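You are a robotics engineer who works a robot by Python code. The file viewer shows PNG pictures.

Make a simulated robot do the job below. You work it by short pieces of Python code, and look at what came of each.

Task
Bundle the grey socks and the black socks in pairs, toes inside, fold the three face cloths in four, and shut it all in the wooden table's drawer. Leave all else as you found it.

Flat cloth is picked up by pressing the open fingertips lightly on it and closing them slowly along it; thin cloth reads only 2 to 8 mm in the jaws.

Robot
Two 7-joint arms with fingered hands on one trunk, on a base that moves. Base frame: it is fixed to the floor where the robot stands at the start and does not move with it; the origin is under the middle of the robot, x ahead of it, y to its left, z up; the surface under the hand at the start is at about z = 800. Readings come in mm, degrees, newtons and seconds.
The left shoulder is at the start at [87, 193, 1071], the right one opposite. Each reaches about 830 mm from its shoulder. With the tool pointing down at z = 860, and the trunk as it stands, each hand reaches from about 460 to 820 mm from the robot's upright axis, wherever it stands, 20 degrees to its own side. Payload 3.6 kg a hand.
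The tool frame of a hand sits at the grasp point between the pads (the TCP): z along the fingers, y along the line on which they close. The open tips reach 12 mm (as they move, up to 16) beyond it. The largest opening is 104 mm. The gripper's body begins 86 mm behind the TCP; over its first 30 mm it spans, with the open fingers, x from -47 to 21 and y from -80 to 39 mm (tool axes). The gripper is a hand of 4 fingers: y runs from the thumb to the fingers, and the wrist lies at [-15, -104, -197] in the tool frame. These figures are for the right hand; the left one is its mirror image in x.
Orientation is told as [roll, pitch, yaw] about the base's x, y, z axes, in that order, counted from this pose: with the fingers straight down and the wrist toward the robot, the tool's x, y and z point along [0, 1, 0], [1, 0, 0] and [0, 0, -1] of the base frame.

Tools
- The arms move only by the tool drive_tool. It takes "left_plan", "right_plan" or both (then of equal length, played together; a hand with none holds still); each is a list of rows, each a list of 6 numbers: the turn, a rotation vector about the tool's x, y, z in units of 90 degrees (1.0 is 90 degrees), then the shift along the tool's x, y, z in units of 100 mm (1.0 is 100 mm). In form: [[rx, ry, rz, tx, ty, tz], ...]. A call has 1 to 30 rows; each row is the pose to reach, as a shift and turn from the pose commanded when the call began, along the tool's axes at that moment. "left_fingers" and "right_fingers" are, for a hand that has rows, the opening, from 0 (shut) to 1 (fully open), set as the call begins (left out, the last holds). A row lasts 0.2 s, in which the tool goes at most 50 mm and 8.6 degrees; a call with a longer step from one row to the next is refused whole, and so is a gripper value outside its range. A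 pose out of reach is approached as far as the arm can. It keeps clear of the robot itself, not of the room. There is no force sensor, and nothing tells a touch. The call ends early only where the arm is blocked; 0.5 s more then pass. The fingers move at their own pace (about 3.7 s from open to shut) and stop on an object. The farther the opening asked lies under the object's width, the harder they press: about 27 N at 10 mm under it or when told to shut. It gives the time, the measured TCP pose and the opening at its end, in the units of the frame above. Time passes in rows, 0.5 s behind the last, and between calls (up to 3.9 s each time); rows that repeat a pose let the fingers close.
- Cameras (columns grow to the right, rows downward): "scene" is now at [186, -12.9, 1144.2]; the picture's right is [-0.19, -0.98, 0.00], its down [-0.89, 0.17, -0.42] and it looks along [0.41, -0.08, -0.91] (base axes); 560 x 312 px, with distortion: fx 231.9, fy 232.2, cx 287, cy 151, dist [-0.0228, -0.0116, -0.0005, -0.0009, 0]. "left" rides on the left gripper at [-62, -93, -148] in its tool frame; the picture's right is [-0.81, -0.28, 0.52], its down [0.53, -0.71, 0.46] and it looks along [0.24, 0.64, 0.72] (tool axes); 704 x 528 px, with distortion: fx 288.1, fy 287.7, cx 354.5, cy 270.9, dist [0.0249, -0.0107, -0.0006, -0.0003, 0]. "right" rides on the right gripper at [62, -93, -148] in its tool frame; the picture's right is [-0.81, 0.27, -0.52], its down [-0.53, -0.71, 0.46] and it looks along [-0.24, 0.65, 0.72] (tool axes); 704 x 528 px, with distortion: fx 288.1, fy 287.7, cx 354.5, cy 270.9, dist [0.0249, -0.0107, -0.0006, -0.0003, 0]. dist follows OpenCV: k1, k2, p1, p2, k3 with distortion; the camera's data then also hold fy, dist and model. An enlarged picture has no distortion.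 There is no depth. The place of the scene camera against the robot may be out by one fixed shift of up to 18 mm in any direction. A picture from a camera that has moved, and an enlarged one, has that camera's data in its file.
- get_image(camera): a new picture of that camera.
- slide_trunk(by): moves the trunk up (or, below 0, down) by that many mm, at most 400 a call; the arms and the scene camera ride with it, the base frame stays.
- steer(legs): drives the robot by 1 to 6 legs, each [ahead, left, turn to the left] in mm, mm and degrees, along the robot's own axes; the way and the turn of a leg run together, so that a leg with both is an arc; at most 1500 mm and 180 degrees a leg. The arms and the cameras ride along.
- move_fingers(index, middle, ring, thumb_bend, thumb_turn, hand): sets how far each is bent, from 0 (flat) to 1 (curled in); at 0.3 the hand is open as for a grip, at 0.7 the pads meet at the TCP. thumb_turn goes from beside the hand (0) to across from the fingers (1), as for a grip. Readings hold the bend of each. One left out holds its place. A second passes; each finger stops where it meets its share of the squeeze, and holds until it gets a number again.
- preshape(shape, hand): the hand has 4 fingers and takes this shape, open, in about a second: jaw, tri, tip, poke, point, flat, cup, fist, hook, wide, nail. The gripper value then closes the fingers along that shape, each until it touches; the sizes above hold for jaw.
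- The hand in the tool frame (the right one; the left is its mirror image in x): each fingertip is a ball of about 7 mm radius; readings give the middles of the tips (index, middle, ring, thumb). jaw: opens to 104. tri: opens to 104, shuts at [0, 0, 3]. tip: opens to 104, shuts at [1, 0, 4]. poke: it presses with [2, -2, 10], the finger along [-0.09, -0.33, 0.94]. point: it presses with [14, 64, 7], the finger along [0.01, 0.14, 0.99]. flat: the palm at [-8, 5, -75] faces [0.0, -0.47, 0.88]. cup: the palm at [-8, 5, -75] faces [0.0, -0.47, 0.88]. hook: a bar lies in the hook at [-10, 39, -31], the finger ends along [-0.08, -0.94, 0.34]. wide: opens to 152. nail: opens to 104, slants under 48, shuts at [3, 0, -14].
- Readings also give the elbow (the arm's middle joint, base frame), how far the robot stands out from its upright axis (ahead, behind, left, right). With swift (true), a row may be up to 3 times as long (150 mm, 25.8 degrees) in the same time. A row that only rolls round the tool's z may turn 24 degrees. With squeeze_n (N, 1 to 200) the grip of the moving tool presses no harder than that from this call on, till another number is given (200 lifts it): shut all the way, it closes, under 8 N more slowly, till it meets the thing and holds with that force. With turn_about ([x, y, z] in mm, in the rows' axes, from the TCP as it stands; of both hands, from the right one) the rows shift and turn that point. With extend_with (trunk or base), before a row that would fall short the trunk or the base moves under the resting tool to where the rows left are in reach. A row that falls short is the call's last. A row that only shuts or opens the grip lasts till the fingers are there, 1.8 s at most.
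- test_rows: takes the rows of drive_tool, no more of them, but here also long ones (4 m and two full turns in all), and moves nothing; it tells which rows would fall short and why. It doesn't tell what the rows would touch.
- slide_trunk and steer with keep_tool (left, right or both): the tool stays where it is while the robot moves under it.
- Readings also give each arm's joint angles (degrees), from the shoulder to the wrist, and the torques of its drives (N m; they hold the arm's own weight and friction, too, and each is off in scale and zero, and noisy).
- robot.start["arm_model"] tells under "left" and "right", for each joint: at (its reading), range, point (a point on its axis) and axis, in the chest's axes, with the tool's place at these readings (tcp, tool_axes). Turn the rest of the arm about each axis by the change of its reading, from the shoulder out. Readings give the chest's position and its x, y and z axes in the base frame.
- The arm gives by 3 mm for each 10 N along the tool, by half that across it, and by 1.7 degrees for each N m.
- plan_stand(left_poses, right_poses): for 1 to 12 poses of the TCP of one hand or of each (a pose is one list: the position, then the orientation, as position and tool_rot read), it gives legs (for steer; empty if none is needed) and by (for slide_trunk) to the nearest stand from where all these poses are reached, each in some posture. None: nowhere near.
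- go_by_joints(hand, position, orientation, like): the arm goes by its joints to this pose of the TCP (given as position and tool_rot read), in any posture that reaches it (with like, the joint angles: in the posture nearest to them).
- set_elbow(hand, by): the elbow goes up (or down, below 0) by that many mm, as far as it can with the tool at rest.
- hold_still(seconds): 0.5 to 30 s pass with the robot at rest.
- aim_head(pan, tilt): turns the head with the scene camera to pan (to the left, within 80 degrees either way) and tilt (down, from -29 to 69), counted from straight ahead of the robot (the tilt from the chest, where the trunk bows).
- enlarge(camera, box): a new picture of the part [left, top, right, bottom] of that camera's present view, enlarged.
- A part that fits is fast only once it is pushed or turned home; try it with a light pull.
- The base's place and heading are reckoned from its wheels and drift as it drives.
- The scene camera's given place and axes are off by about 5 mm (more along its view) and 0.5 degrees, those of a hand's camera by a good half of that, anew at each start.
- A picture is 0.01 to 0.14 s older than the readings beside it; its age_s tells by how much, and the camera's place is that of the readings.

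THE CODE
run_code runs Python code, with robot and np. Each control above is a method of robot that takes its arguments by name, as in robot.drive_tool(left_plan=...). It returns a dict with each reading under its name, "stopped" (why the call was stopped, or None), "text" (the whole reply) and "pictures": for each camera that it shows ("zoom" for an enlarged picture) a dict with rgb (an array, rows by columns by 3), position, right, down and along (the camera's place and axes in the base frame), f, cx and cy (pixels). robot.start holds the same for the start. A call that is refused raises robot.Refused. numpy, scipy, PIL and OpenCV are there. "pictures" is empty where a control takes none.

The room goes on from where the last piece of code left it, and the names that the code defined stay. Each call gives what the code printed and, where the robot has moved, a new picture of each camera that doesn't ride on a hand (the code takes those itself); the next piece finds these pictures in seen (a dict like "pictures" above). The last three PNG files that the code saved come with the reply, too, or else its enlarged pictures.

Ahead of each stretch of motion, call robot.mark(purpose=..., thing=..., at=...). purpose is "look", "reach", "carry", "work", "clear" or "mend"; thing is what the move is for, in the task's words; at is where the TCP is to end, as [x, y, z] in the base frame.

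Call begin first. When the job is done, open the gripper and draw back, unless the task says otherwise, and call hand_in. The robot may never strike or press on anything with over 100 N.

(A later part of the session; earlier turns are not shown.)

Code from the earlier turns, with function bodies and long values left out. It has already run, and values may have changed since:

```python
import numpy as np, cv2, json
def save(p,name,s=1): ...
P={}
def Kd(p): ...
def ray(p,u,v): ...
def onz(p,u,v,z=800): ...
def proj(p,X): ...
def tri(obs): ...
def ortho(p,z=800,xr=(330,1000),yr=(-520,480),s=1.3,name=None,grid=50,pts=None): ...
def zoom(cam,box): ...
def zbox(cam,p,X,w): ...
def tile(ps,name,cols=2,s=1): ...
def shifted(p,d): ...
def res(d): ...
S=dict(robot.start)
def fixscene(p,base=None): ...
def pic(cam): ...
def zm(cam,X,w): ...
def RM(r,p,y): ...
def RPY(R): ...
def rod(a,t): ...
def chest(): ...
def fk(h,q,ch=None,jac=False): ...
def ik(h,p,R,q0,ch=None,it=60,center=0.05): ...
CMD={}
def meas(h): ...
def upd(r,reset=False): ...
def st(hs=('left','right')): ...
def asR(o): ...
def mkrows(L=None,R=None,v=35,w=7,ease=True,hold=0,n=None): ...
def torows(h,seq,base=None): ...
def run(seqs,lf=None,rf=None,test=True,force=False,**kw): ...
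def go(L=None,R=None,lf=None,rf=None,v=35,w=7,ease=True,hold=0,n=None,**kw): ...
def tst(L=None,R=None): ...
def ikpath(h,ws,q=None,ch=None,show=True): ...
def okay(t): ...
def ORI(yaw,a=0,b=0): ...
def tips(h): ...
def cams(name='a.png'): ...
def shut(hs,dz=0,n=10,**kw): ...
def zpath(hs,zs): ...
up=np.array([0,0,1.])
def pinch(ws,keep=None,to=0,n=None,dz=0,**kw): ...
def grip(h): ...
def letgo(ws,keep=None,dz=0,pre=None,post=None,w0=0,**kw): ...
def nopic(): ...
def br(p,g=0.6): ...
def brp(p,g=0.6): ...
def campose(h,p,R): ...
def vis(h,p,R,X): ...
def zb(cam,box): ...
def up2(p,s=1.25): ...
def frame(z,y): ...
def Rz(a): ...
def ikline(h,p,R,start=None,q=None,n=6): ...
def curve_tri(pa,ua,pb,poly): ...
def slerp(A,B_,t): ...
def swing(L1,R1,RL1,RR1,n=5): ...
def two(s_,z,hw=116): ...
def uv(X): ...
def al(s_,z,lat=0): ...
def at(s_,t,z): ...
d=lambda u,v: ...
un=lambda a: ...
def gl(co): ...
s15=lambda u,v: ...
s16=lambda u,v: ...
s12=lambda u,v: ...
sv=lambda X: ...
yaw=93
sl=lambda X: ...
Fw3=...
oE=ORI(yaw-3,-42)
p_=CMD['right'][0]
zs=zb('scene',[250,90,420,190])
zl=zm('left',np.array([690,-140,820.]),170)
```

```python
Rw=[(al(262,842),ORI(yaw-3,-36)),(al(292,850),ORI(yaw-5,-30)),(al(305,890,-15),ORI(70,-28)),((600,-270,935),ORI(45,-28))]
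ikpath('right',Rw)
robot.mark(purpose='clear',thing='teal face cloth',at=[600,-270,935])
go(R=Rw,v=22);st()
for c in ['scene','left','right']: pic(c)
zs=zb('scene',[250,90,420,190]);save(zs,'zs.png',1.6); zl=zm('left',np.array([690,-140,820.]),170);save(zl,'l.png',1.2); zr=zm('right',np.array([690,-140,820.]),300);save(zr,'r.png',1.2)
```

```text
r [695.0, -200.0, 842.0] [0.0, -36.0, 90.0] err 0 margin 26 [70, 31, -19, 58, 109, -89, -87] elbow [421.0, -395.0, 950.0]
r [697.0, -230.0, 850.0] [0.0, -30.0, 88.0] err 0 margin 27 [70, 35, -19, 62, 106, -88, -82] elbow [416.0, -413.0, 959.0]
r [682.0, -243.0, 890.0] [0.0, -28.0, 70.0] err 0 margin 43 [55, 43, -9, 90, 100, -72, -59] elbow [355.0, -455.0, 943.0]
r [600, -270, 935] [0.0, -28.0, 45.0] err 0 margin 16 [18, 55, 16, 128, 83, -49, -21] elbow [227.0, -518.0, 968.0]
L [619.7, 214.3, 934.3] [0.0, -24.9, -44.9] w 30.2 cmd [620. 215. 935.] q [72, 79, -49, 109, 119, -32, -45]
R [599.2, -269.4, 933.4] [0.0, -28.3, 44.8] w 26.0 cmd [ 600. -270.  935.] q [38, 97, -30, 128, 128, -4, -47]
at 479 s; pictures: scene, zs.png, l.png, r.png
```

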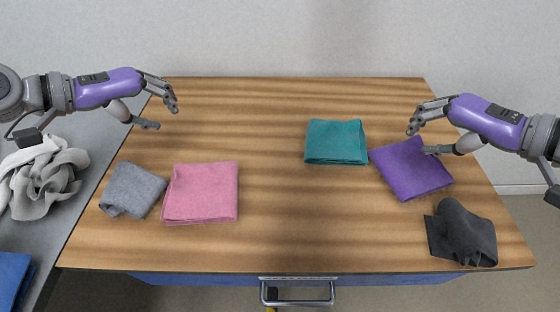

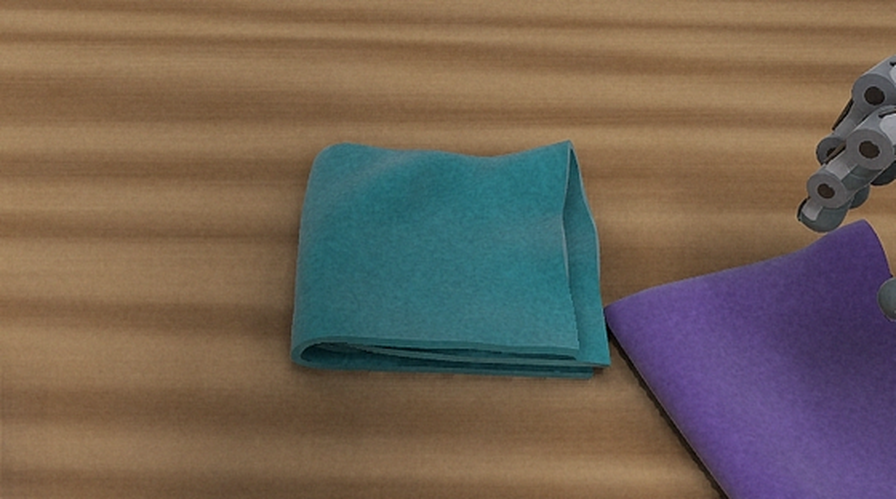

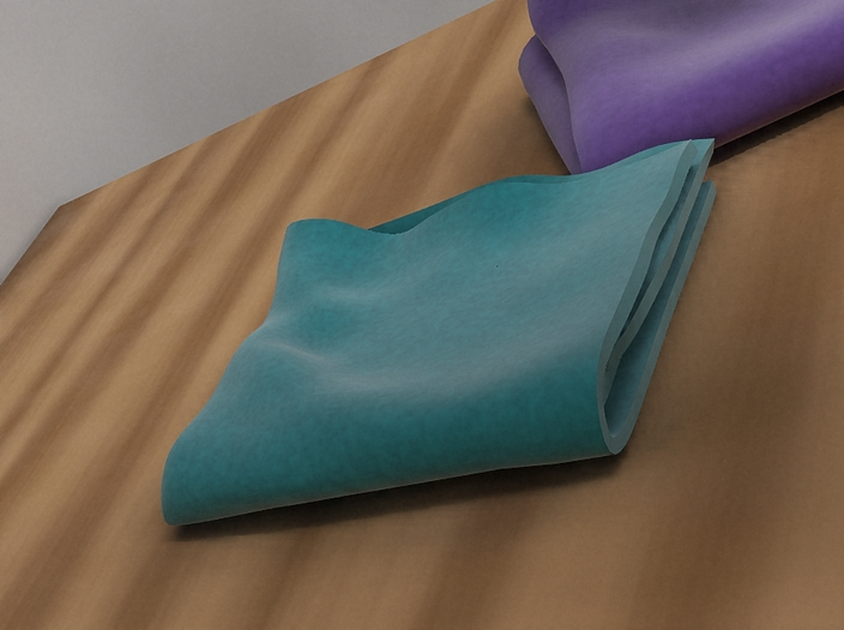

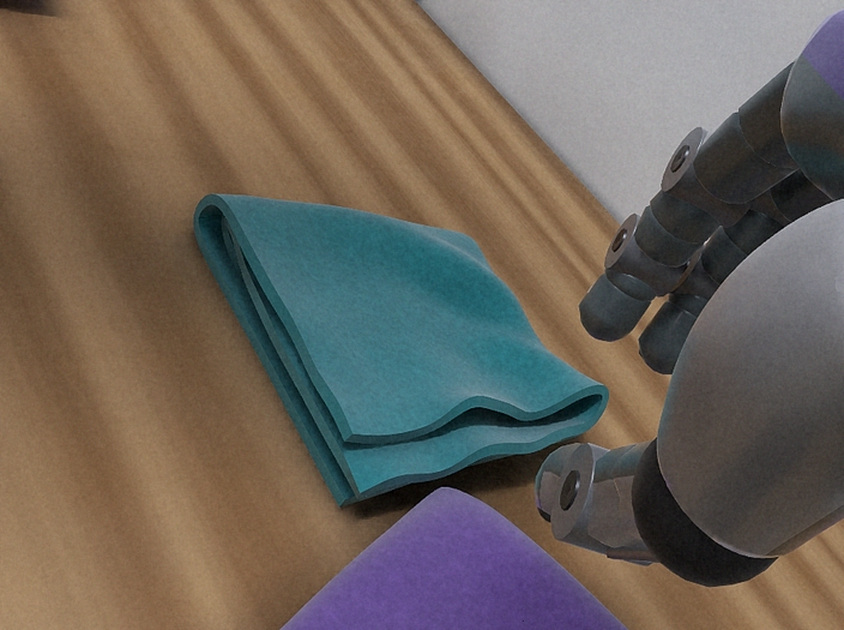

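```python
print({k_:v for k_,v in S.items() if k_ not in('pictures','text')})
zh1=zb('scene',[240,255,360,312]);save(zh1,'zh.png',1.6)
zw=zb('scene',[40,140,560,312]);save(zw,'zw.png',2)
```

```text
{'stopped': None, 'time': 479.3, 'left_position': [619.7, 214.3, 934.3], 'left_tool_rot': [0.0, -24.9, -44.9], 'left_width': 30.2, 'left_shape': 'jaw', 'left_bend': [0.58, 0.58, 0.58, 0.58, 1.0], 'left_fingertips': [[-5.5, 22.4, 3.1], [10.5, 22.1, 4.2], [26.9, 23.3, -0.1], [-0.3, -22.8, 3.4]], 'left_joint angles': [71.7, 79.2, -49.0, 109.1, 118.9, -32.2, -45.1], 'left_joint torques': [9.2, 8.65, 7.83, 1.24, 0.3, 0.71, 0.12], 'left_elbow': [228.0, 434.0, 1094.0], 'right_position': [599.2, -269.4, 933.4], 'right_tool_rot': [0.0, -28.3, 44.8], 'right_width': 26.0, 'right_shape': 'jaw', 'right_bend': [0.6, 0.6, 0.6, 0.6, 1.0], 'right_fingertips': [[5.8, 20.8, 4.0], [-10.4, 18.8, 4.0], [-27.9, 20.2, 1.1], [-0.2, -21.6, 3.1]], 'right_joint angles': [37.6, 97.4, -29.9, 128.0, 127.7, -3.9, -47.1], 'right_joint torques': [6.47, 11.4, 6.27, 0.36, 0.08, 0.57, 0.02], 'right_elbow': [261.0, -565.0, 1170.0], 'trunk travel left (down, up)': [-374.0, 162.0], 'robot x, y, heading': [124.1, -69.8, 4.5], 'stands out': [570.0, 270.0, 560.0, 570.0], 'chest position': [182.5, -65.9, 1151.0], 'chest axes': [[0.8623, 0.0673, -0.5019], [-0.0778, 0.997, 0.0], [0.5004, 0.0391, 0.8649]], 'head pan, tilt': [-0.1, 49.9], 'arm_model': {'left': {'at': [76.56, 34.33, -39.53, 124.69, 30.51, -103.53, 50.76], 'range': [[-66.0, 170.0], [-23.0, 147.0], [-147.0, 147.0], [2.0, 144.0], [-164.0, 164.0], [-115.0, 115.0], [-172.0, 172.0]], 'point': [[20.0, 124.6, 0.0], [20.0, 192.6, 0.0], [95.2, 245.4, -18.0], [286.0, 353.2, -40.4], [311.9, 288.6, 26.6], [307.5, 141.2, 155.4], [359.5, 141.1, 137.6]], 'axis': [[0.0, -1.0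, 0.0], [0.2323, 0.0, 0.9726], [-0.8032, -0.564, 0.1919], [0.2753, -0.6369, -0.7201], [0.0226, 0.7531, -0.6575], [-0.2508, -0.6324, -0.7329], [-0.9462, 0.0003, 0.3236]], 'slides': [False, False, False, False, False, False, False], 'tcp': [504.6, 126.1, 50.7], 'tool_axes': [[0.0003, 1.0, 0.0001], [0.8278, -0.0003, 0.561], [0.561, -0.0001, -0.8278]]}, 'right': {'at': [2.4, 97.71, 29.98, 125.6, 67.26, -57.5, 48.49], 'range': [[-66.0, 170.0], [-23.0, 147.0], [-147.0, 147.0], [2.0, 144.0], [-164.0, 164.0], [-115.0, 115.0], [-172.0, 172.0]], 'point': [[20.0, -124.6, 0.0], [20.0, -192.6, 0.0], [19.5, -285.4, 12.5], [42.9, -499.8, 57.3], [120.7, -464.0, 102.1], [255.8, -340.4, 171.3], [307.9, -340.4, 153.5]], 'axis': [[0.0, -1.0, 0.0], [-0.9991, 0.0, -0.0419], [-0.0056, -0.991, 0.134], [-0.5351, 0.1162, 0.8367], [0.6901, 0.6314, 0.3537], [0.2425, -0.6622, 0.709], [0.9459, -0.0011, -0.3245]], 'slides': [False, False, False, False, False, False, False], 'tcp': [452.9, -325.6, 66.4], 'tool_axes': [[0.0008, 1.0, -0.001], [0.8284, -0.0001, 0.5601], [0.5601, -0.0012, -0.8284]]}}, "left joints allow a turn about the tool's z of": [160.0, -10.0], "right joints allow a turn about the tool's z of": [50.0, -190.0]}
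at 479 s; pictures: zh.png, zw.png
```

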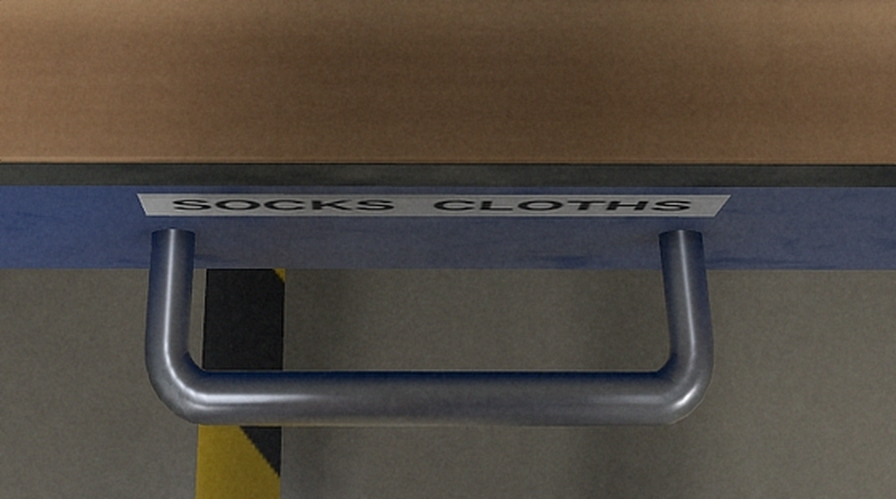

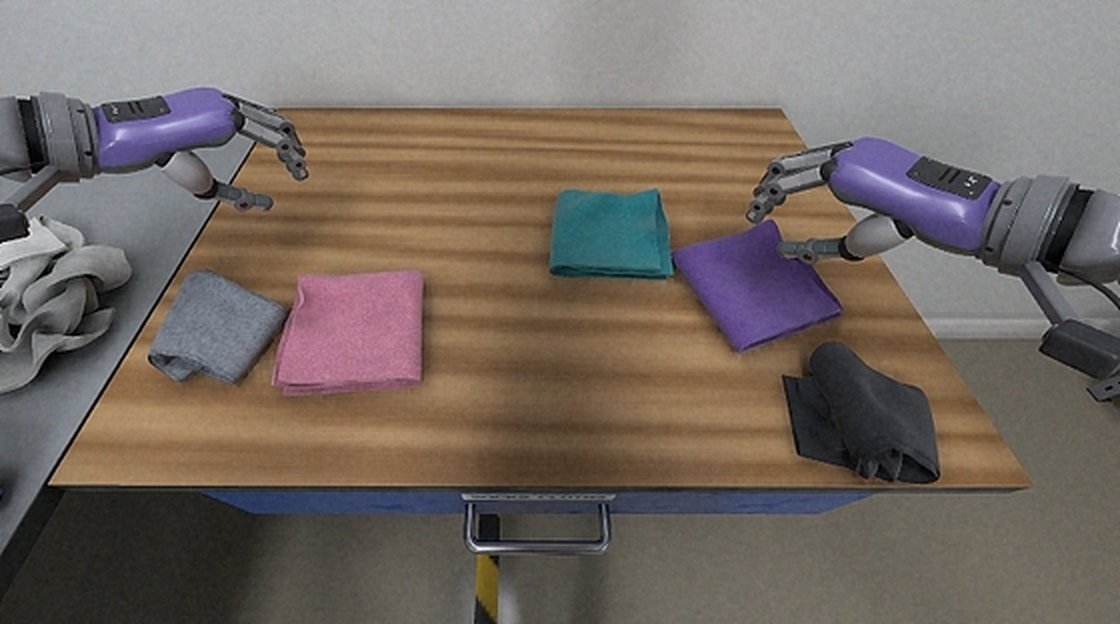

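```python
th=np.radians(4.4);a_=np.array([np.cos(th),np.sin(th),0]);l_=np.array([-np.sin(th),np.cos(th),0]);F0=np.array([393,-62,0.])
def tb(a,l,z): return F0+a_*a+l_*l+up*z
def tbi(X): return np.round([(X-F0)@a_,(X-F0)@l_,X[2]],1)
c0,Rc0=chest()
def chs(back,dz): return (c0-a_*(back+0.2*dz)+up*dz,Rc0)
seeds=[[74,33,-24,61,79,-66,-52],[50,40,-30,110,50,-50,20],[20,50,0,110,90,-40,-30],[90,20,-60,80,80,-60,-30],[10,20,0,110,0,-60,40]]
def best(h,p,R,ch):
    r=[ik(h,np.array(p,float),R,s_,ch) for s_ in seeds];r.sort(key=lambda x:(x[1]>1,-x[2]+x[1]));q,e,m,el=r[0]
    return 'err %3.0f m %2.0f q %s el %s'%(e,m,np.round(q).astype(int).tolist(),tbi(el).astype(int).tolist())
poses=[('purple R','right',(598,-250,815),ORI(111,6)),('purple R lean','right',(598,-250,815),ORI(111,6,-20)),('purple L','left',(598,-250,815),ORI(-69,-12,20)),
('pink R','right',(525,75,815),ORI(92,-12)),('pink L','left',(525,75,815),ORI(-88,6)),('grey L','left',(510,275,812),ORI(-86,0)),('grey L0','left',(510,275,812),ORI(4,0)),('black R','right',(480,-385,812),ORI(94,0)),
('lay mid L','left',tb(-85,60,700),ORI(-86,-15)),('lay right R','right',tb(-85,-140,700),ORI(94,-5)),('lay left L','left',tb(-85,140,700),ORI(-86,-5)),
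('roll L','left',tb(-215,120,700),ORI(-86,0)),('roll R','right',tb(-215,-120,700),ORI(94,0)),('handle0','right',tb(-45,0,720),ORI(4.4,-35)),('handle1','right',tb(-330,0,720),ORI(20,5))]
for back,dz in[(175,0),(175,-60)]:
    print('---',back,dz,'axis a=',tbi(np.array([124.1,-69.8,0])-a_*back))
    for nm,h,p,R in poses: print('%-14s'%nm,best(h,p,R,chs(back,dz)))
```

```text
--- 175 0 axis a= [-443.7   12.9    0. ]
purple R       err  11 m  4 q [107, 11, -49, 6, 79, -93, -115] el [-60, -219, 1090]
purple R lean  err   0 m 37 q [90, 35, -52, 56, 93, -78, -105] el [-124, -337, 1022]
purple L       err   0 m 14 q [92, -9, -71, 48, 55, -35, -26] el [-94, 131, 1007]
pink R         err   0 m 27 q [89, 4, -56, 52, 87, -63, -59] el [-90, -176, 994]
pink L         err   0 m 37 q [94, 28, -62, 63, 91, -78, -66] el [-103, 326, 1024]
grey L         err   0 m 24 q [94, 37, -52, 37, 97, -91, -98] el [-123, 374, 1043]
grey L0        err   0 m 49 q [63, 51, -32, 95, 43, -66, 26] el [-233, 436, 977]
black R        err   0 m 30 q [79, 57, -48, 69, 105, -85, -87] el [-212, -429, 1030]
lay mid L      err   0 m 38 q [39, 36, -36, 106, 80, -61, -64] el [-305, 376, 886]
lay right R    err   0 m 36 q [37, 49, -31, 108, 82, -64, -65] el [-318, -405, 928]
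lay left L     err   0 m 35 q [39, 46, -35, 109, 79, -64, -62] el [-309, 419, 920]
roll L         err   0 m 12 q [20, 53, -37, 132, 57, -58, -45] el [-381, 445, 940]
roll R         err   0 m 12 q [45, 69, -68, 132, 59, -39, -36] el [-321, -461, 1011]
handle0        err   0 m 31 q [12, 12, -45, 113, -69, -49, 71] el [-443, -223, 840]
handle1        err   0 m  4 q [-29, 13, -46, 140, -47, -58, 28] el [-622, -229, 965]
--- 175 -60 axis a= [-443.7   12.9    0. ]
purple R       err   0 m 18 q [108, 22, -62, 30, 95, -97, -100] el [-61, -274, 1029]
purple R lean  err   0 m 34 q [94, 40, -54, 66, 96, -81, -97] el [-118, -361, 985]
purple L       err   0 m 18 q [97, -5, -70, 61, 52, -44, -16] el [-69, 153, 966]
pink R         err   0 m 31 q [93, 8, -57, 64, 88, -65, -48] el [-71, -199, 951]
pink L         err   0 m 33 q [99, 32, -63, 72, 94, -82, -58] el [-91, 347, 991]
grey L         err   0 m 22 q [97, 45, -54, 51, 103, -93, -88] el [-130, 407, 1002]
grey L0        err   0 m 42 q [68, 56, -33, 102, 48, -72, 29] el [-221, 455, 948]
black R        err   0 m 27 q [83, 62, -48, 77, 109, -88, -81] el [-212, -446, 997]
lay mid L      err   0 m 26 q [41, 42, -35, 118, 80, -63, -53] el [-288, 399, 844]
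lay right R    err   0 m 25 q [37, 55, -28, 119, 85, -66, -57] el [-307, -428, 896]
lay left L     err   0 m 24 q [41, 52, -33, 120, 82, -66, -53] el [-294, 442, 886]
roll L         err   7 m  1 q [19, 58, -32, 143, 58, -63, -37] el [-366, 460, 900]
roll R         err   4 m  1 q [12, 62, -24, 143, 63, -59, -41] el [-378, -451, 925]
handle0        err   0 m 18 q [-2, -3, -34, 126, -63, -37, 45] el [-500, -148, 804]
handle1        err  43 m  1 q [-8, 26, -74, 143, -55, -87, 42] el [-531, -289, 846]
at 479 s; pictures: none, as the robot has not moved
```

```python
zs=zb('scene',[250,90,420,190]);zl=zm('left',np.array([690,-140,820.]),170)
print([np.round(onz(zs,*s16(*q),z),1) for q,z in[((291,357),812),((300,260),814),((306,175),814)]])
print([np.round(onz(zl,*s12(*q),805),1) for q in[(615,456),(400,488),(172,525)]])
print(tri([(zs,*s16(299,355)),(zl,*s12(608,425))]))
```

```text
[array([619.5, -65.1, 812. ]), array([678.6, -67.3, 814. ]), array([739.4, -68.6, 814. ])]
[array([624.2, -66.7, 805. ]), array([681.8, -70.8, 805. ]), array([761.2, -74.7, 805. ])]
(array([622.64757384, -68.81491307, 812.27579181]), [1.5, 1.5])
at 479 s; pictures: 950_zoom.png, 951_zoom.png
```

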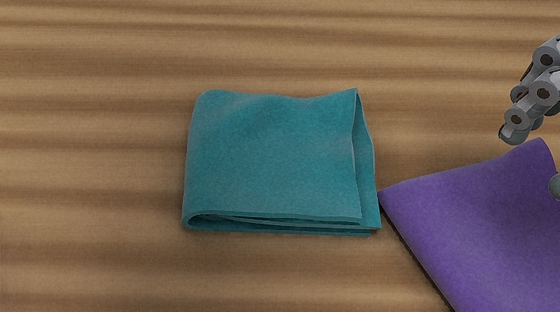

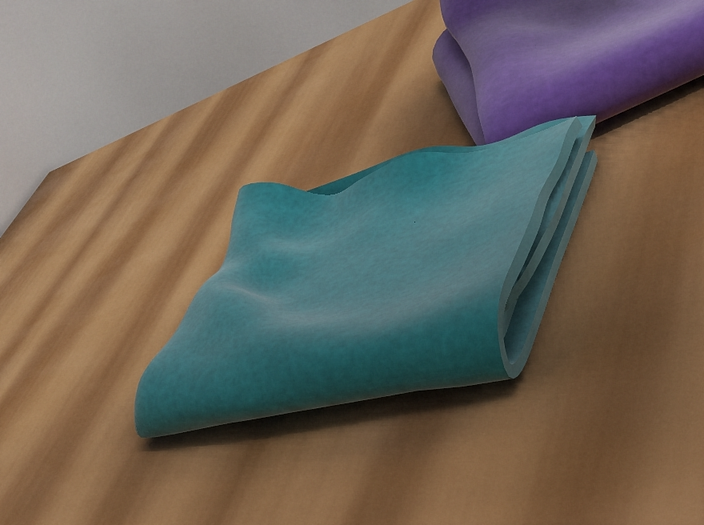

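```python
oT=ORI(-91,-12)
Tt=np.array([682,-79.5,816.0])
Lw=[((660,60,905),ORI(-70,-18)),(Tt+[-1,12,42],oT),(Tt+[0,1,16],oT),(Tt,oT)]
ikpath('left',Lw+[(Tt+[0,-17,-1],oT)])
robot.mark(purpose='reach',thing='folded teal face cloth',at=Tt.round().tolist())
go(L=Lw,lf=35,v=30);st();print(tips('left'))
robot.mark(purpose='work',thing='folded teal face cloth, pinch its folded edge',at=[682,-96,815])
pinch({'left':35},keep={'left':1},dz=-1,squeeze_n=20);grip('left')
for c in ['scene','left','right']: pic(c)
save(zb('scene',[250,90,420,190]),'zs.png',1.5);save(zm('left',CMD['left'][0],240),'zl.png',1.1);save(zm('right',np.array([670,-110,820.]),220),'zr.png',1.1)
```

```text
l [660, 60, 905] [-0.0, -18.0, -70.0] err 0 margin 50 [81, 44, -48, 94, 99, -60, -43] elbow [366.0, 345.0, 1006.0]
l [681.0, -68.0, 858.0] [0.0, -12.0, -91.0] err 0 margin 40 [89, 17, -54, 69, 94, -73, -60] elbow [448.0, 218.0, 998.0]
l [682.0, -78.0, 832.0] [0.0, -12.0, -91.0] err 0 margin 37 [87, 14, -54, 65, 92, -72, -62] elbow [446.0, 203.0, 985.0]
l [682.0, -80.0, 816.0] [0.0, -12.0, -91.0] err 0 margin 36 [85, 13, -53, 64, 90, -71, -64] elbow [443.0, 197.0, 978.0]
l [682.0, -96.0, 815.0] [0.0, -12.0, -91.0] err 0 margin 34 [85, 11, -53, 62, 89, -71, -64] elbow [446.0, 186.0, 978.0]
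L [681.9, -80.5, 818.2] [-0.2, -12.1, -90.9] w 34.2 cmd [682.  -79.5 816. ] q [92, 17, -67, 63, 104, -64, -65]
R [599.0, -269.5, 933.7] [-0.1, -28.3, 44.8] w 26.0 cmd [ 600. -270.  935.] q [38, 97, -30, 128, 128, -4, -47]
[[ 675.7 -105.2  819. ]
 [ 692.4 -105.   818.8]
 [ 709.1 -105.1  823.4]
 [ 682.6  -57.1  810.3]]
left w 0.0 gap i/m [ 8.3 12.2] [[-6.6, 2.8, 3.4], [11.1, 5.2, 3.6], [27.3, 1.0, 0.7], [0.0, -18.5, 3.6]] z 820.8 cmd z 815.0
at 485 s; pictures: scene, zs.png, zl.png, zr.png
```

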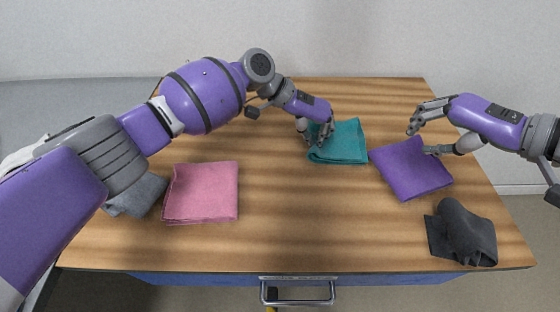

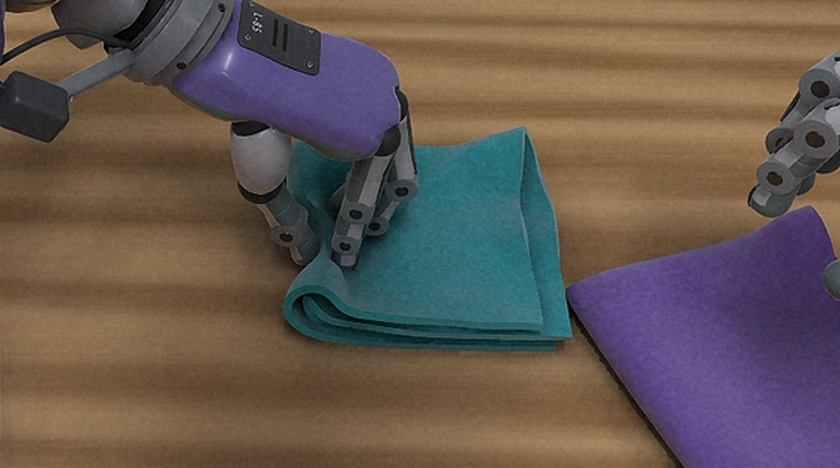

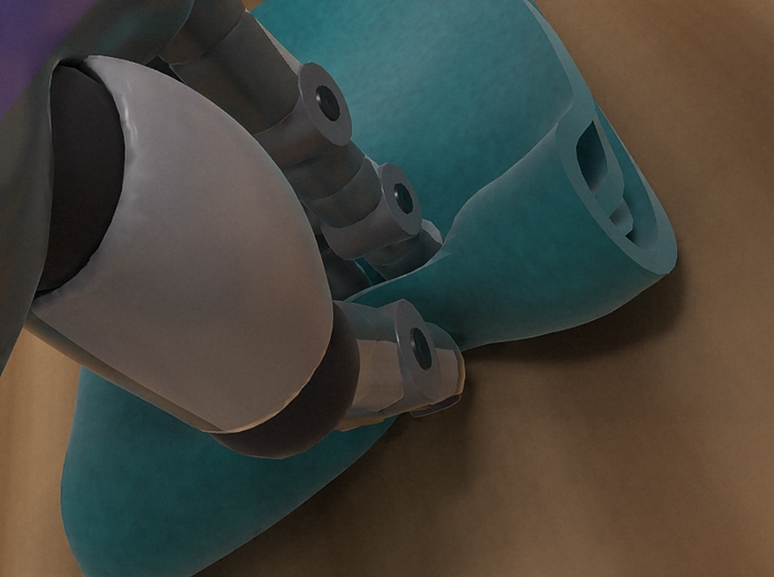

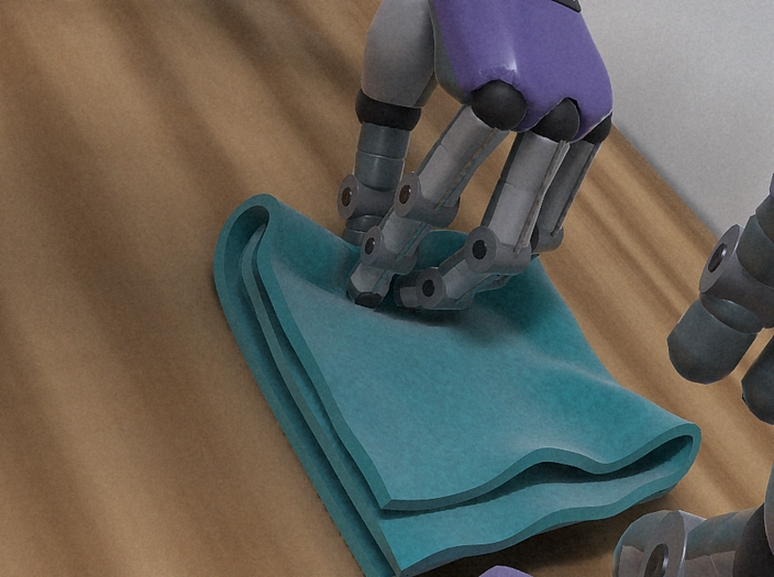

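```python
p_=CMD['left'][0]
Lw=[(p_+[0,4,22],oT),(p_+[-4,14,75],ORI(-90,-20)),((665,-40,955),ORI(-88,-25)),((650,30,975),ORI(-86,-25))]
ikpath('left',Lw)
robot.mark(purpose='carry',thing='folded teal face cloth',at=[650,30,975])
go(L=Lw,v=22);st();grip('left')
for c in ['scene','left','right']: pic(c)
save(zb('scene',[190,20,370,170]),'zs.png',1.5);save(P['left'],'zl.png',1.1);save(zm('right',np.array([650,20,930.]),260),'zr.png',1.1)
```

```text
l [682.0, -93.0, 837.0] [0.0, -12.0, -91.0] err 0 margin 37 [89, 14, -58, 65, 95, -69, -61] elbow [452.0, 200.0, 996.0]
l [678.0, -83.0, 890.0] [0.0, -20.0, -90.0] err 0 margin 40 [87, 17, -49, 72, 97, -72, -59] elbow [442.0, 218.0, 988.0]
l [665, -40, 955] [0.0, -25.0, -88.0] err 0 margin 39 [85, 24, -40, 82, 101, -76, -53] elbow [428.0, 256.0, 992.0]
l [650, 30, 975] [-0.0, -25.0, -86.0] err 0 margin 35 [83, 33, -34, 87, 105, -80, -53] elbow [402.0, 300.0, 997.0]
L [649.9, 29.3, 974.3] [0.1, -24.9, -86.2] w 0.0 cmd [650.  30. 975.] q [92, 41, -52, 87, 118, -69, -57]
R [599.6, -269.6, 933.6] [0.0, -28.3, 44.8] w 26.0 cmd [ 600. -270.  935.] q [38, 97, -30, 128, 128, -4, -47]
left w 0.0 gap i/m [5.8 9.4] [[-6.5, 3.2, 3.4], [12.4, 4.3, 5.0], [27.5, 0.0, 0.9], [-0.1, -15.5, 4.2]] z 974.3 cmd z 975.0
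at 490 s; pictures: scene, zs.png, zl.png, zr.png
```

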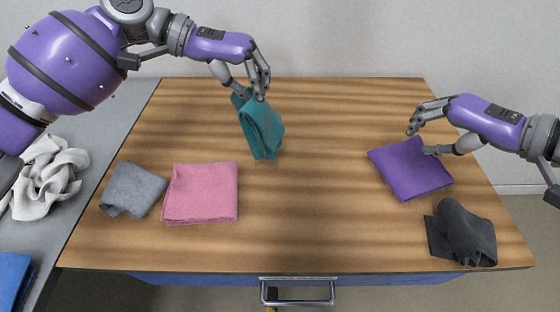

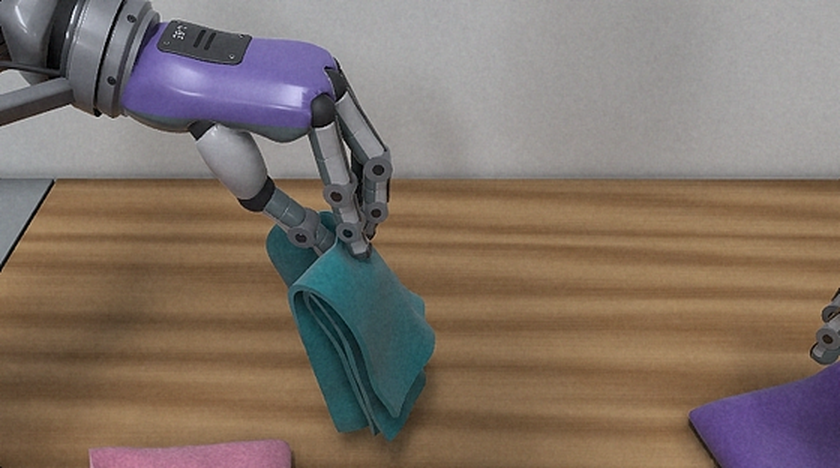

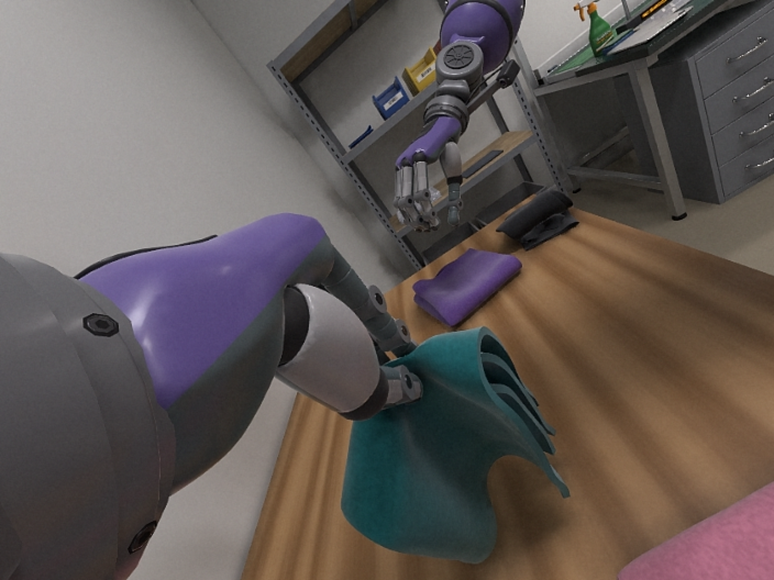

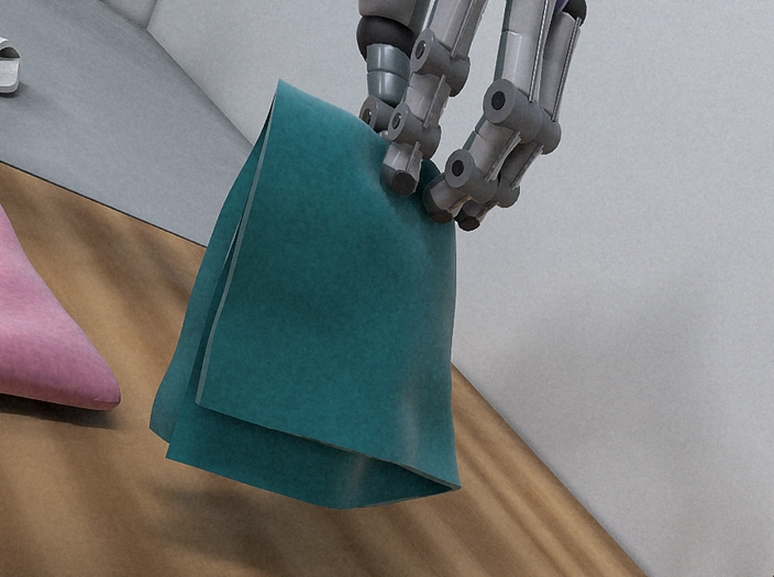

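```python
zh1=zb('scene',[240,255,360,312]);zw1=zb('scene',[40,230,560,312])
robot.mark(purpose='reach',thing="wooden table's drawer",at=(CMD['right'][0]-a_*180).round().tolist())
r=robot.steer(legs=[[-180,0,0]]);upd(r,True);print(r['stopped'],S['robot x, y, heading']);st();grip('left')
for c in ['scene','left','right']: pic(c)
save(P['scene'],'s.png',2)
zh2=zm('scene',tb(-30,0,730),110);save(zh2,'zh.png',1.6);save(P['right'],'r.png',1.1)
```

```text
None [-55.4, -82.1, 4.6]
L [469.8, 17.4, 974.2] [-0.2, -24.8, -85.5] w 0.0 cmd [469.8  17.4 974.2] q [93, 41, -53, 87, 118, -68, -57]
R [420.3, -281.5, 933.7] [0.0, -28.3, 44.9] w 26.0 cmd [ 420.3 -281.5  933.7] q [38, 97, -30, 128, 128, -4, -47]
left w 0.0 gap i/m [5.1 9.8] [[-6.2, 3.6, 5.0], [13.0, 5.4, 5.4], [27.5, 0.0, 0.9], [0.0, -14.4, 3.5]] z 974.2 cmd z 974.2
at 493 s; pictures: scene, s.png, zh.png, r.png
```

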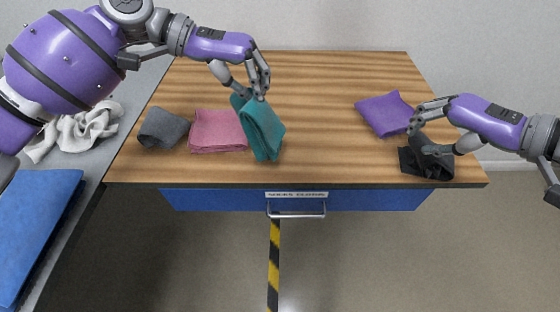

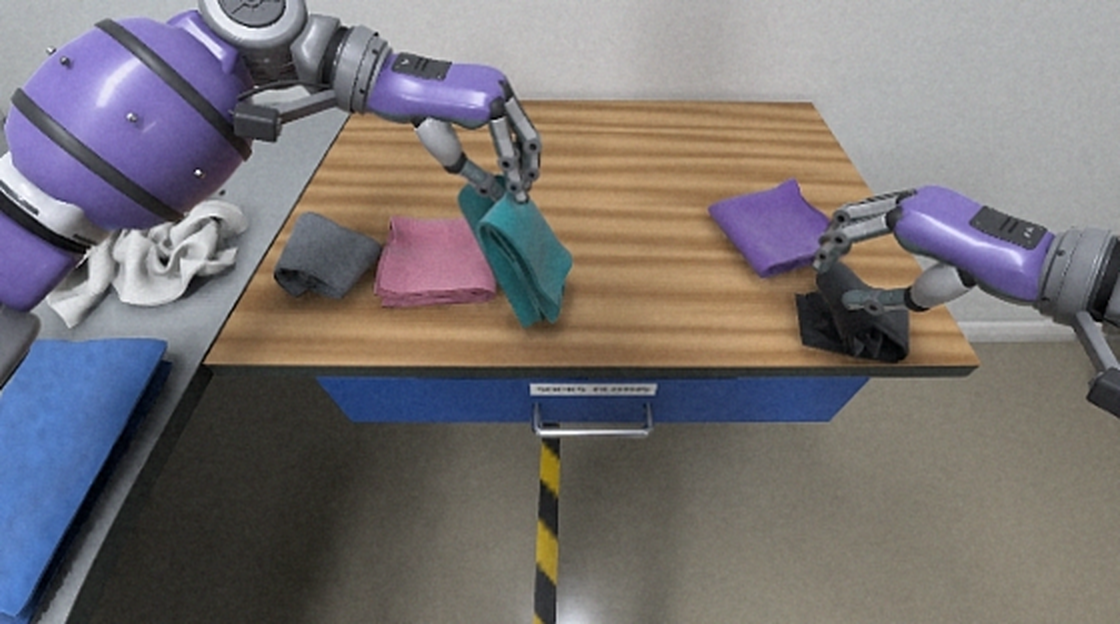

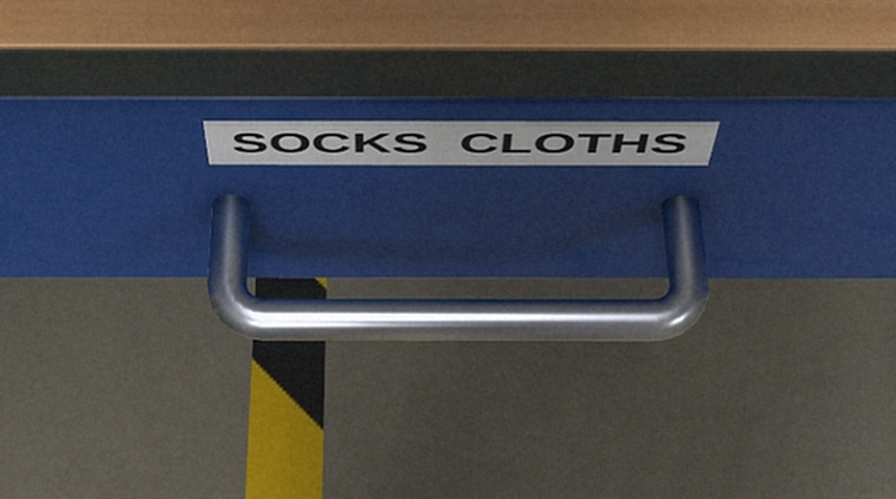

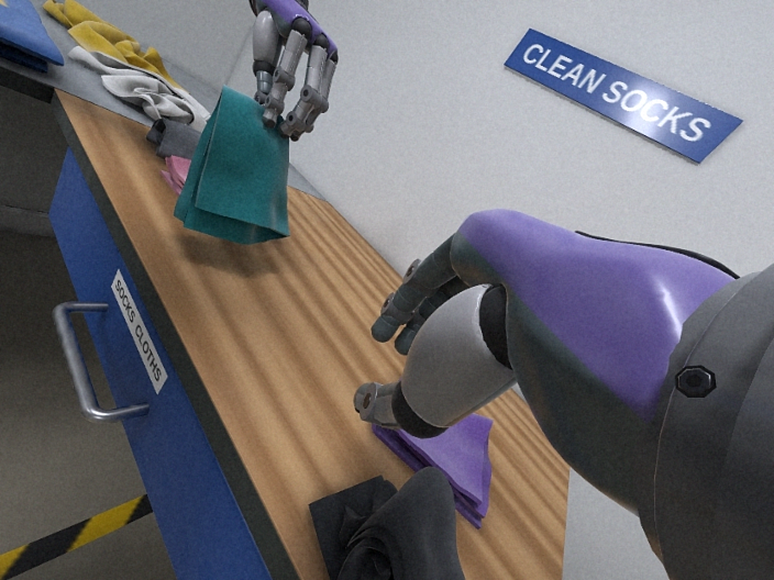

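```python
zr=zm('right',tb(-25,0,730),260);save(zr,'zr.png',1.3)
for nm,a,b in [('label TL',(137,194),(203,121)),('label TR',(731,195),(720,121)),('label BL',(147,215),(209,165)),('label BR',(721,217),(713,165)),('bend L',(181,385),(240,309)),('bend R',(677,387),(677,311))]:
    X,e=tri([(zh1,*s16(*a)),(zh2,*s16(*b))]);print(nm,tbi(X),e)
def onpl(p,u,v,a):
    o,w=ray(p,u,v);t=(a-(o-F0)@a_)/(w@a_);return o+w*t
print('table edge',tbi(onz(zh2,*s16(450,49),801)),tbi(onz(zh1,*s16(450,163),801)))
for nm,q in[('top',(450,97)),('bottom',(450,278)),('leg',(232,203))]:print(nm,tbi(onpl(zh2,*s16(*q),0)))
for q in [(313,378),(353,421),(830,421),(872,378)]:print(tbi(onpl(P['scene'],q[0]/2,q[1]/2,0)))
print(tbi(np.array([-55.4,-82.1,0])))
```

```text
label TL [ -2.8  71.8 757.7] [0.6, 0.6]
label TR [ -2.6 -78.1 759.8] [0.8, 0.8]
label BL [ -2.6  71.8 730.9] [0.7, 0.7]
label BR [ -2.8 -79.7 733.9] [0.9, 0.9]
bend L [-38.   62.  707.7] [0.6, 0.6]
bend R [-37.7 -68.4 708.4] [0.4, 0.4]
table edge [ -4.6   2.  801. ] [ -4.3  -6.  801. ]
top [  0.    0.9 767.6]
bottom [ -0.   -2.5 648.8]
leg [ -0.   67.6 701.4]
[ -0.  329.4 761.4]
[  0.  324.3 645.8]
[  -0.  -327.7  656.4]
[   0.  -328.3  770.5]
[-448.6   14.4    0. ]
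at 493 s; pictures: zr.png
```

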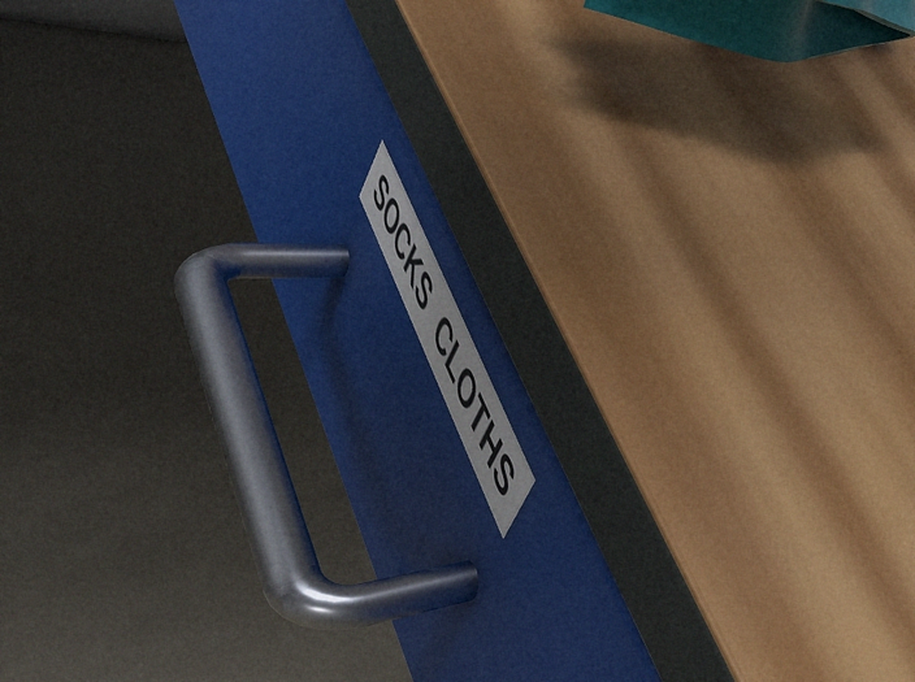

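```python
for nm,a,b in [('label TL',(382,141),(203,121)),('label TR',(535,481),(720,121)),('label BL',(360,195),(209,165)),('label BR',(503,537),(713,165)),('legL',(347,263),(232,203)),('legR',(474,580),(680,203))]:
    X,e=tri([(zr,*d(*a)),(zh2,*s16(*b))]);print(nm,tbi(X),e)
poly=[s16(*q) for q in [(250,320),(450,320),(670,320)]]
for q in [(212,320),(250,430),(285,540)]:
    X,e=curve_tri(zr,d(*q),zh2,poly);print('bar',tbi(X),e)
print('right cam alone: table edge',[tbi(onz(zr,*d(*q),801)) for q in[(400,5),(570,350),(730,675)]])
for q in [(382,141),(535,481),(360,195),(503,537),(347,263),(474,580)]:print(tbi(onpl(zr,*d(*q),-3)))
print('bar dia',41/1.6/zh2['f']*np.linalg.norm(tb(-43,0,708)-zh2['position']))
```

```text
label TL [ -2.5  72.7 754.1] [1.5, 1.5]
label TR [-2.000e-01 -7.860e+01  7.528e+02] [1.3, 1.3]
label BL [ -3.   72.6 729.1] [1.2, 1.2]
label BR [ -1.6 -79.6 729.3] [1.1, 1.1]
legL [ -1.1  67.5 700.9] [1.2, 1.2]
legR [  1.  -73.6 699.8] [0.9, 0.9]
bar [-51.5  10.2 731.4] 0.0
bar [-46.8 -23.7 721.4] 0.1
bar [-45.5 -61.2 719.4] 0.1
right cam alone: table edge [array([ -7.9,  85.3, 801. ]), array([ -6.8, -73.3, 801. ]), array([  -6.2, -175.9,  801. ])]
[ -3.   74.6 751.9]
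[ -3.  -80.9 755.4]
[ -3.   75.  726.5]
[ -3.  -80.3 729.7]
[ -3.   65.3 702.4]
[ -3.  -78.  706.5]
bar dia 12.668244844179881
at 493 s; pictures: none, as the robot has not moved
```

```python
bar=tb(-43,-22,705)
oD=ORI(10,-35)
Tb=bar+oD[:,2]*7
app=[(tb(-45,-150,880),ORI(36,-28)),(tb(-85,-55,775),ORI(18,-33)),(Tb-oD[:,2]*35,oD),(Tb,oD)]
def pullp(D,t_,yw=10):
    o=ORI(yw,t_);return (bar-a_*D+o[:,2]*7,o)
ikpath('right',app)
print(tst(None,app)['text'][:600])
for pl_ in ([pullp(100,-25),pullp(180,-10,14)],[pullp(100,-22),pullp(180,-5,14),pullp(230,5,18)],[pullp(100,-22),pullp(180,-5,14),pullp(270,15,20)]):
    print('--');ikpath('right',pl_,q=ikpath('right',app,show=False))
    rows=[torows('right',[w_])[0] for w_ in app+pl_]
    print(robot.test_rows(right_plan=rows)['text'][:700])
```

```text
r [360.0, -215.0, 880.0] [0.0, -28.0, 36.0] err 17 margin 1 [-19, 124, -2, 143, 134, 50, -47] elbow [208.0, -514.0, 1233.0]
r [312.0, -123.0, 775.0] [0.0, -33.0, 18.0] err 130 margin 1 [-65, 146, 31, 138, 148, 110, -54] elbow [311.0, -410.0, 1093.0]
r [336.0, -90.0, 728.0] [0.0, -35.0, 10.0] err 233 margin 1 [-65, 146, 38, 129, 154, 114, -51] elbow [313.0, -407.0, 1095.0]
r [356.0, -87.0, 699.0] [0.0, -35.0, 10.0] err 266 margin 1 [-65, 146, 37, 123, 155, 114, -47] elbow [313.0, -408.0, 1094.0]
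right hand would fall short: row 1, 2, 3, 4 (row 1: joint 4 at its end (1 is at the shoulder); short by 6.0 mm and 1.0 degrees; another posture of the arm reaches the last pose; with extend_with the robot looks for a place from which the rows are in reach)
right fingertips at the last pose, as now bent (base frame): [[373.0, -77.0, 707.0], [376.0, -94.0, 707.0], [378.0, -111.0, 710.0], [341.0, -89.0, 685.0]]
right hand would fall short: row 1, 2, 3, 4 (row 1: joint 4 at its end (1 is at the shoulder); short by 6.0 mm and 1.0 degrees; another posture of the arm reaches the last pose; with extend_with the robot looks for a place from which the rows are in reach)
right fingertips at the last pose, as now bent (base frame): [[373.0, -77.0, 707.0], [376.0, -94.0, 707.0], [378.0, -111.0, 710.0], [341.0, -89.0, 685.0]]
--
r [255.0, -94.0, 699.0] [-0.0, -25.0, 10.0] err 267 margin 1 [-65, 146, 38, 136, 154, 114, -54] elbow [313.0, -407.0, 1095.0]
r [174.0, -101.0, 698.0] [0.0, -10.0, 14.0] err 283 margin 1 [-65, 146, 37, 143, 163, 114, -52] elbow [313.0, -408.0, 1094.0]
right hand would fall short: row 1, 2, 3, 4, 5, 6 (row 1: joint 4 at its end (1 is at the shoulder); short by 6.0 mm and 1.0 degrees; another posture of the arm reaches the last pose; with extend_with the robot looks for a place from which the rows are in reach)
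right fingertips at the last pose, as now bent (base frame): [[192.0, -90.0, 697.0], [196.0, -107.0, 697.0], [200.0, -123.0, 700.0], [154.0, -106.0, 691.0]]
--
r [255.0, -94.0, 699.0] [-0.0, -22.0, 10.0] err 258 margin 1 [-65, 146, 38, 137, 160, 114, -50] elbow [313.0, -407.0, 1095.0]
r [173.0, -101.0, 698.0] [0.0, -5.0, 14.0] err 299 margin 1 [-65, 146, 39, 143, 163, 114, -55] elbow [313.0, -407.0, 1095.0]
r [122.0, -105.0, 698.0] [0.0, 5.0, 18.0] err 366 margin 1 [-65, 146, 44, 143, 163, 114, -64] elbow [314.0, -405.0, 1096.0]
right hand would fall short: row 1, 2, 3, 4, 5, 6, 7 (row 1: joint 4 at its end (1 is at the shoulder); short by 6.0 mm and 1.0 degrees; another posture of the arm reaches the last pose; with extend_with the robot looks for a place from which the rows are in reach)
right fingertips at the last pose, as now bent (base frame): [[139.0, -94.0, 692.0], [144.0, -110.0, 692.0], [150.0, -126.0, 695.0], [102.0, -112.0, 697.0]]
--
r [255.0, -94.0, 699.0] [-0.0, -22.0, 10.0] err 258 margin 1 [-65, 146, 38, 137, 160, 114, -50] elbow [313.0, -407.0, 1095.0]
r [173.0, -101.0, 698.0] [0.0, -5.0, 14.0] err 299 margin 1 [-65, 146, 39, 143, 163, 114, -55] elbow [313.0, -407.0, 1095.0]
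r [81.0, -109.0, 698.0] [0.0, 15.0, 20.0] err 490 margin 1 [-65, 146, 61, 143, 163, 114, -83] elbow [317.0, -401.0, 1103.0]
right hand would fall short: row 1, 2, 3, 4, 5, 6, 7 (row 1: joint 4 at its end (1 is at the shoulder); short by 6.0 mm and 1.0 degrees; another posture of the arm reaches the last pose; with extend_with the robot looks for a place from which the rows are in reach)
right fingertips at the last pose, as now bent (base frame): [[96.0, -97.0, 689.0], [102.0, -113.0, 689.0], [109.0, -129.0, 692.0], [61.0, -116.0, 701.0]]
at 493 s; pictures: scene
```

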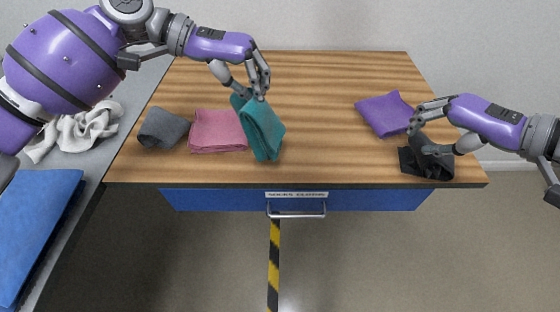

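```python
qn=np.array(S['right_joint angles'])
pre=(tb(-95,-60,790),ORI(16,-34))
for seed in ([35,40,-45,125,-15,-55,60],[15,30,-20,125,-10,-55,50],[20,20,-45,120,-50,-50,70]):
    q,e,m,el=ik('right',pre[0],pre[1],seed,center=0.0);print(np.round(q),round(e,1),round(m),tbi(el))
    for t in np.linspace(0,1,7)[1:-1]:
        p,R=fk('right',qn+(q-qn)*t);print('   ',tbi(p),np.round(RPY(R)))
    ikpath('right',app[2:]+[pullp(100,-22),pullp(180,-5,14),pullp(230,5,18),pullp(270,15,20)],q=q)
```

```text
[ 12.  40. -49. 138. -52. -54.  68.] 0.0 6 [-431.6 -363.8  894.9]
    [ -46.7 -178.5  857.1] [  4. -21.  52.]
    [ -94.2 -148.8  792.7] [  5. -15.  56.]
    [-121.3 -124.1  746.5] [  3. -10.  54.]
    [-125.4  -98.8  726.4] [ -1. -11.  47.]
    [-112.4  -74.6  739.9] [ -4. -20.  34.]
r [336.0, -90.0, 728.0] [0.0, -35.0, 10.0] err 0 margin 25 [15, 24, -48, 119, -62, -50, 73] elbow [-15.0, -381.0, 853.0]
r [356.0, -87.0, 699.0] [0.0, -35.0, 10.0] err 0 margin 33 [17, 21, -46, 111, -64, -46, 76] elbow [-7.0, -366.0, 846.0]
r [255.0, -94.0, 699.0] [-0.0, -22.0, 10.0] err 0 margin 19 [4, 23, -48, 125, -55, -54, 63] elbow [-69.0, -380.0, 867.0]
r [173.0, -101.0, 698.0] [0.0, -5.0, 14.0] err 0 margin 9 [-3, 24, -49, 135, -40, -65, 47] elbow [-100.0, -386.0, 884.0]
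r [122.0, -105.0, 698.0] [0.0, 5.0, 18.0] err 0 margin 5 [-8, 23, -49, 139, -34, -71, 38] elbow [-122.0, -383.0, 895.0]
r [81.0, -109.0, 698.0] [0.0, 15.0, 20.0] err 0 margin 4 [-12, 18, -47, 140, -30, -79, 29] elbow [-146.0, -362.0, 903.0]
[ -3.  25. -31. 138. -44. -38.  48.] 0.0 6 [-509.8 -296.2  885. ]
    [ -36.1 -165.8  866.5] [  3. -26.  52.]
    [ -76.2 -120.   814.5] [  5. -25.  56.]
    [-101.5  -82.2  779.4] [  4. -24.  54.]
    [-109.5  -54.9  763.4] [  2. -26.  47.]
    [-104.1  -45.3  767.5] [  0. -29.  34.]
r [336.0, -90.0, 728.0] [0.0, -35.0, 10.0] err 0 margin 25 [3, 11, -34, 119, -61, -34, 60] elbow [-78.0, -324.0, 854.0]
r [356.0, -87.0, 699.0] [0.0, -35.0, 10.0] err 0 margin 33 [9, 12, -35, 111, -65, -34, 68] elbow [-51.0, -325.0, 845.0]
r [255.0, -94.0, 699.0] [-0.0, -22.0, 10.0] err 0 margin 19 [-2, 17, -41, 125, -55, -47, 57] elbow [-101.0, -355.0, 873.0]
r [173.0, -101.0, 698.0] [0.0, -5.0, 14.0] err 0 margin 9 [-7, 21, -45, 135, -40, -62, 42] elbow [-120.0, -372.0, 889.0]
r [122.0, -105.0, 698.0] [0.0, 5.0, 18.0] err 0 margin 5 [-10, 21, -46, 139, -34, -70, 35] elbow [-133.0, -375.0, 899.0]
r [81.0, -109.0, 698.0] [0.0, 15.0, 20.0] err 0 margin 4 [-13, 17, -46, 140, -30, -78, 27] elbow [-151.0, -357.0, 905.0]
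[  9.  38. -45. 138. -51. -51.  65.] 0.0 6 [-447.5 -353.8  891.9]
    [ -44.6 -176.3  858.7] [  4. -22.  52.]
    [ -90.8 -143.7  796.2] [  5. -16.  56.]
    [-117.6 -116.2  751.7] [  3. -13.  54.]
    [-122.7  -90.3  732.2] [ -1. -14.  47.]
    [-111.4  -68.8  744.2] [ -3. -21.  34.]
r [336.0, -90.0, 728.0] [0.0, -35.0, 10.0] err 0 margin 25 [12, 22, -45, 119, -62, -47, 71] elbow [-27.0, -372.0, 852.0]
r [356.0, -87.0, 699.0] [0.0, -35.0, 10.0] err 0 margin 33 [15, 20, -44, 111, -64, -44, 75] elbow [-16.0, -359.0, 845.0]
r [255.0, -94.0, 699.0] [-0.0, -22.0, 10.0] err 0 margin 19 [3, 22, -47, 125, -55, -53, 62] elbow [-75.0, -376.0, 868.0]
r [173.0, -101.0, 698.0] [0.0, -5.0, 14.0] err 0 margin 9 [-4, 23, -48, 135, -40, -64, 46] elbow [-104.0, -384.0, 885.0]
r [122.0, -105.0, 698.0] [0.0, 5.0, 18.0] err 0 margin 5 [-8, 22, -48, 139, -34, -71, 37] elbow [-124.0, -382.0, 896.0]
r [81.0, -109.0, 698.0] [0.0, 15.0, 20.0] err 0 margin 4 [-12, 18, -47, 140, -30, -78, 28] elbow [-147.0, -361.0, 903.0]
at 493 s; pictures: none, as the robot has not moved
```

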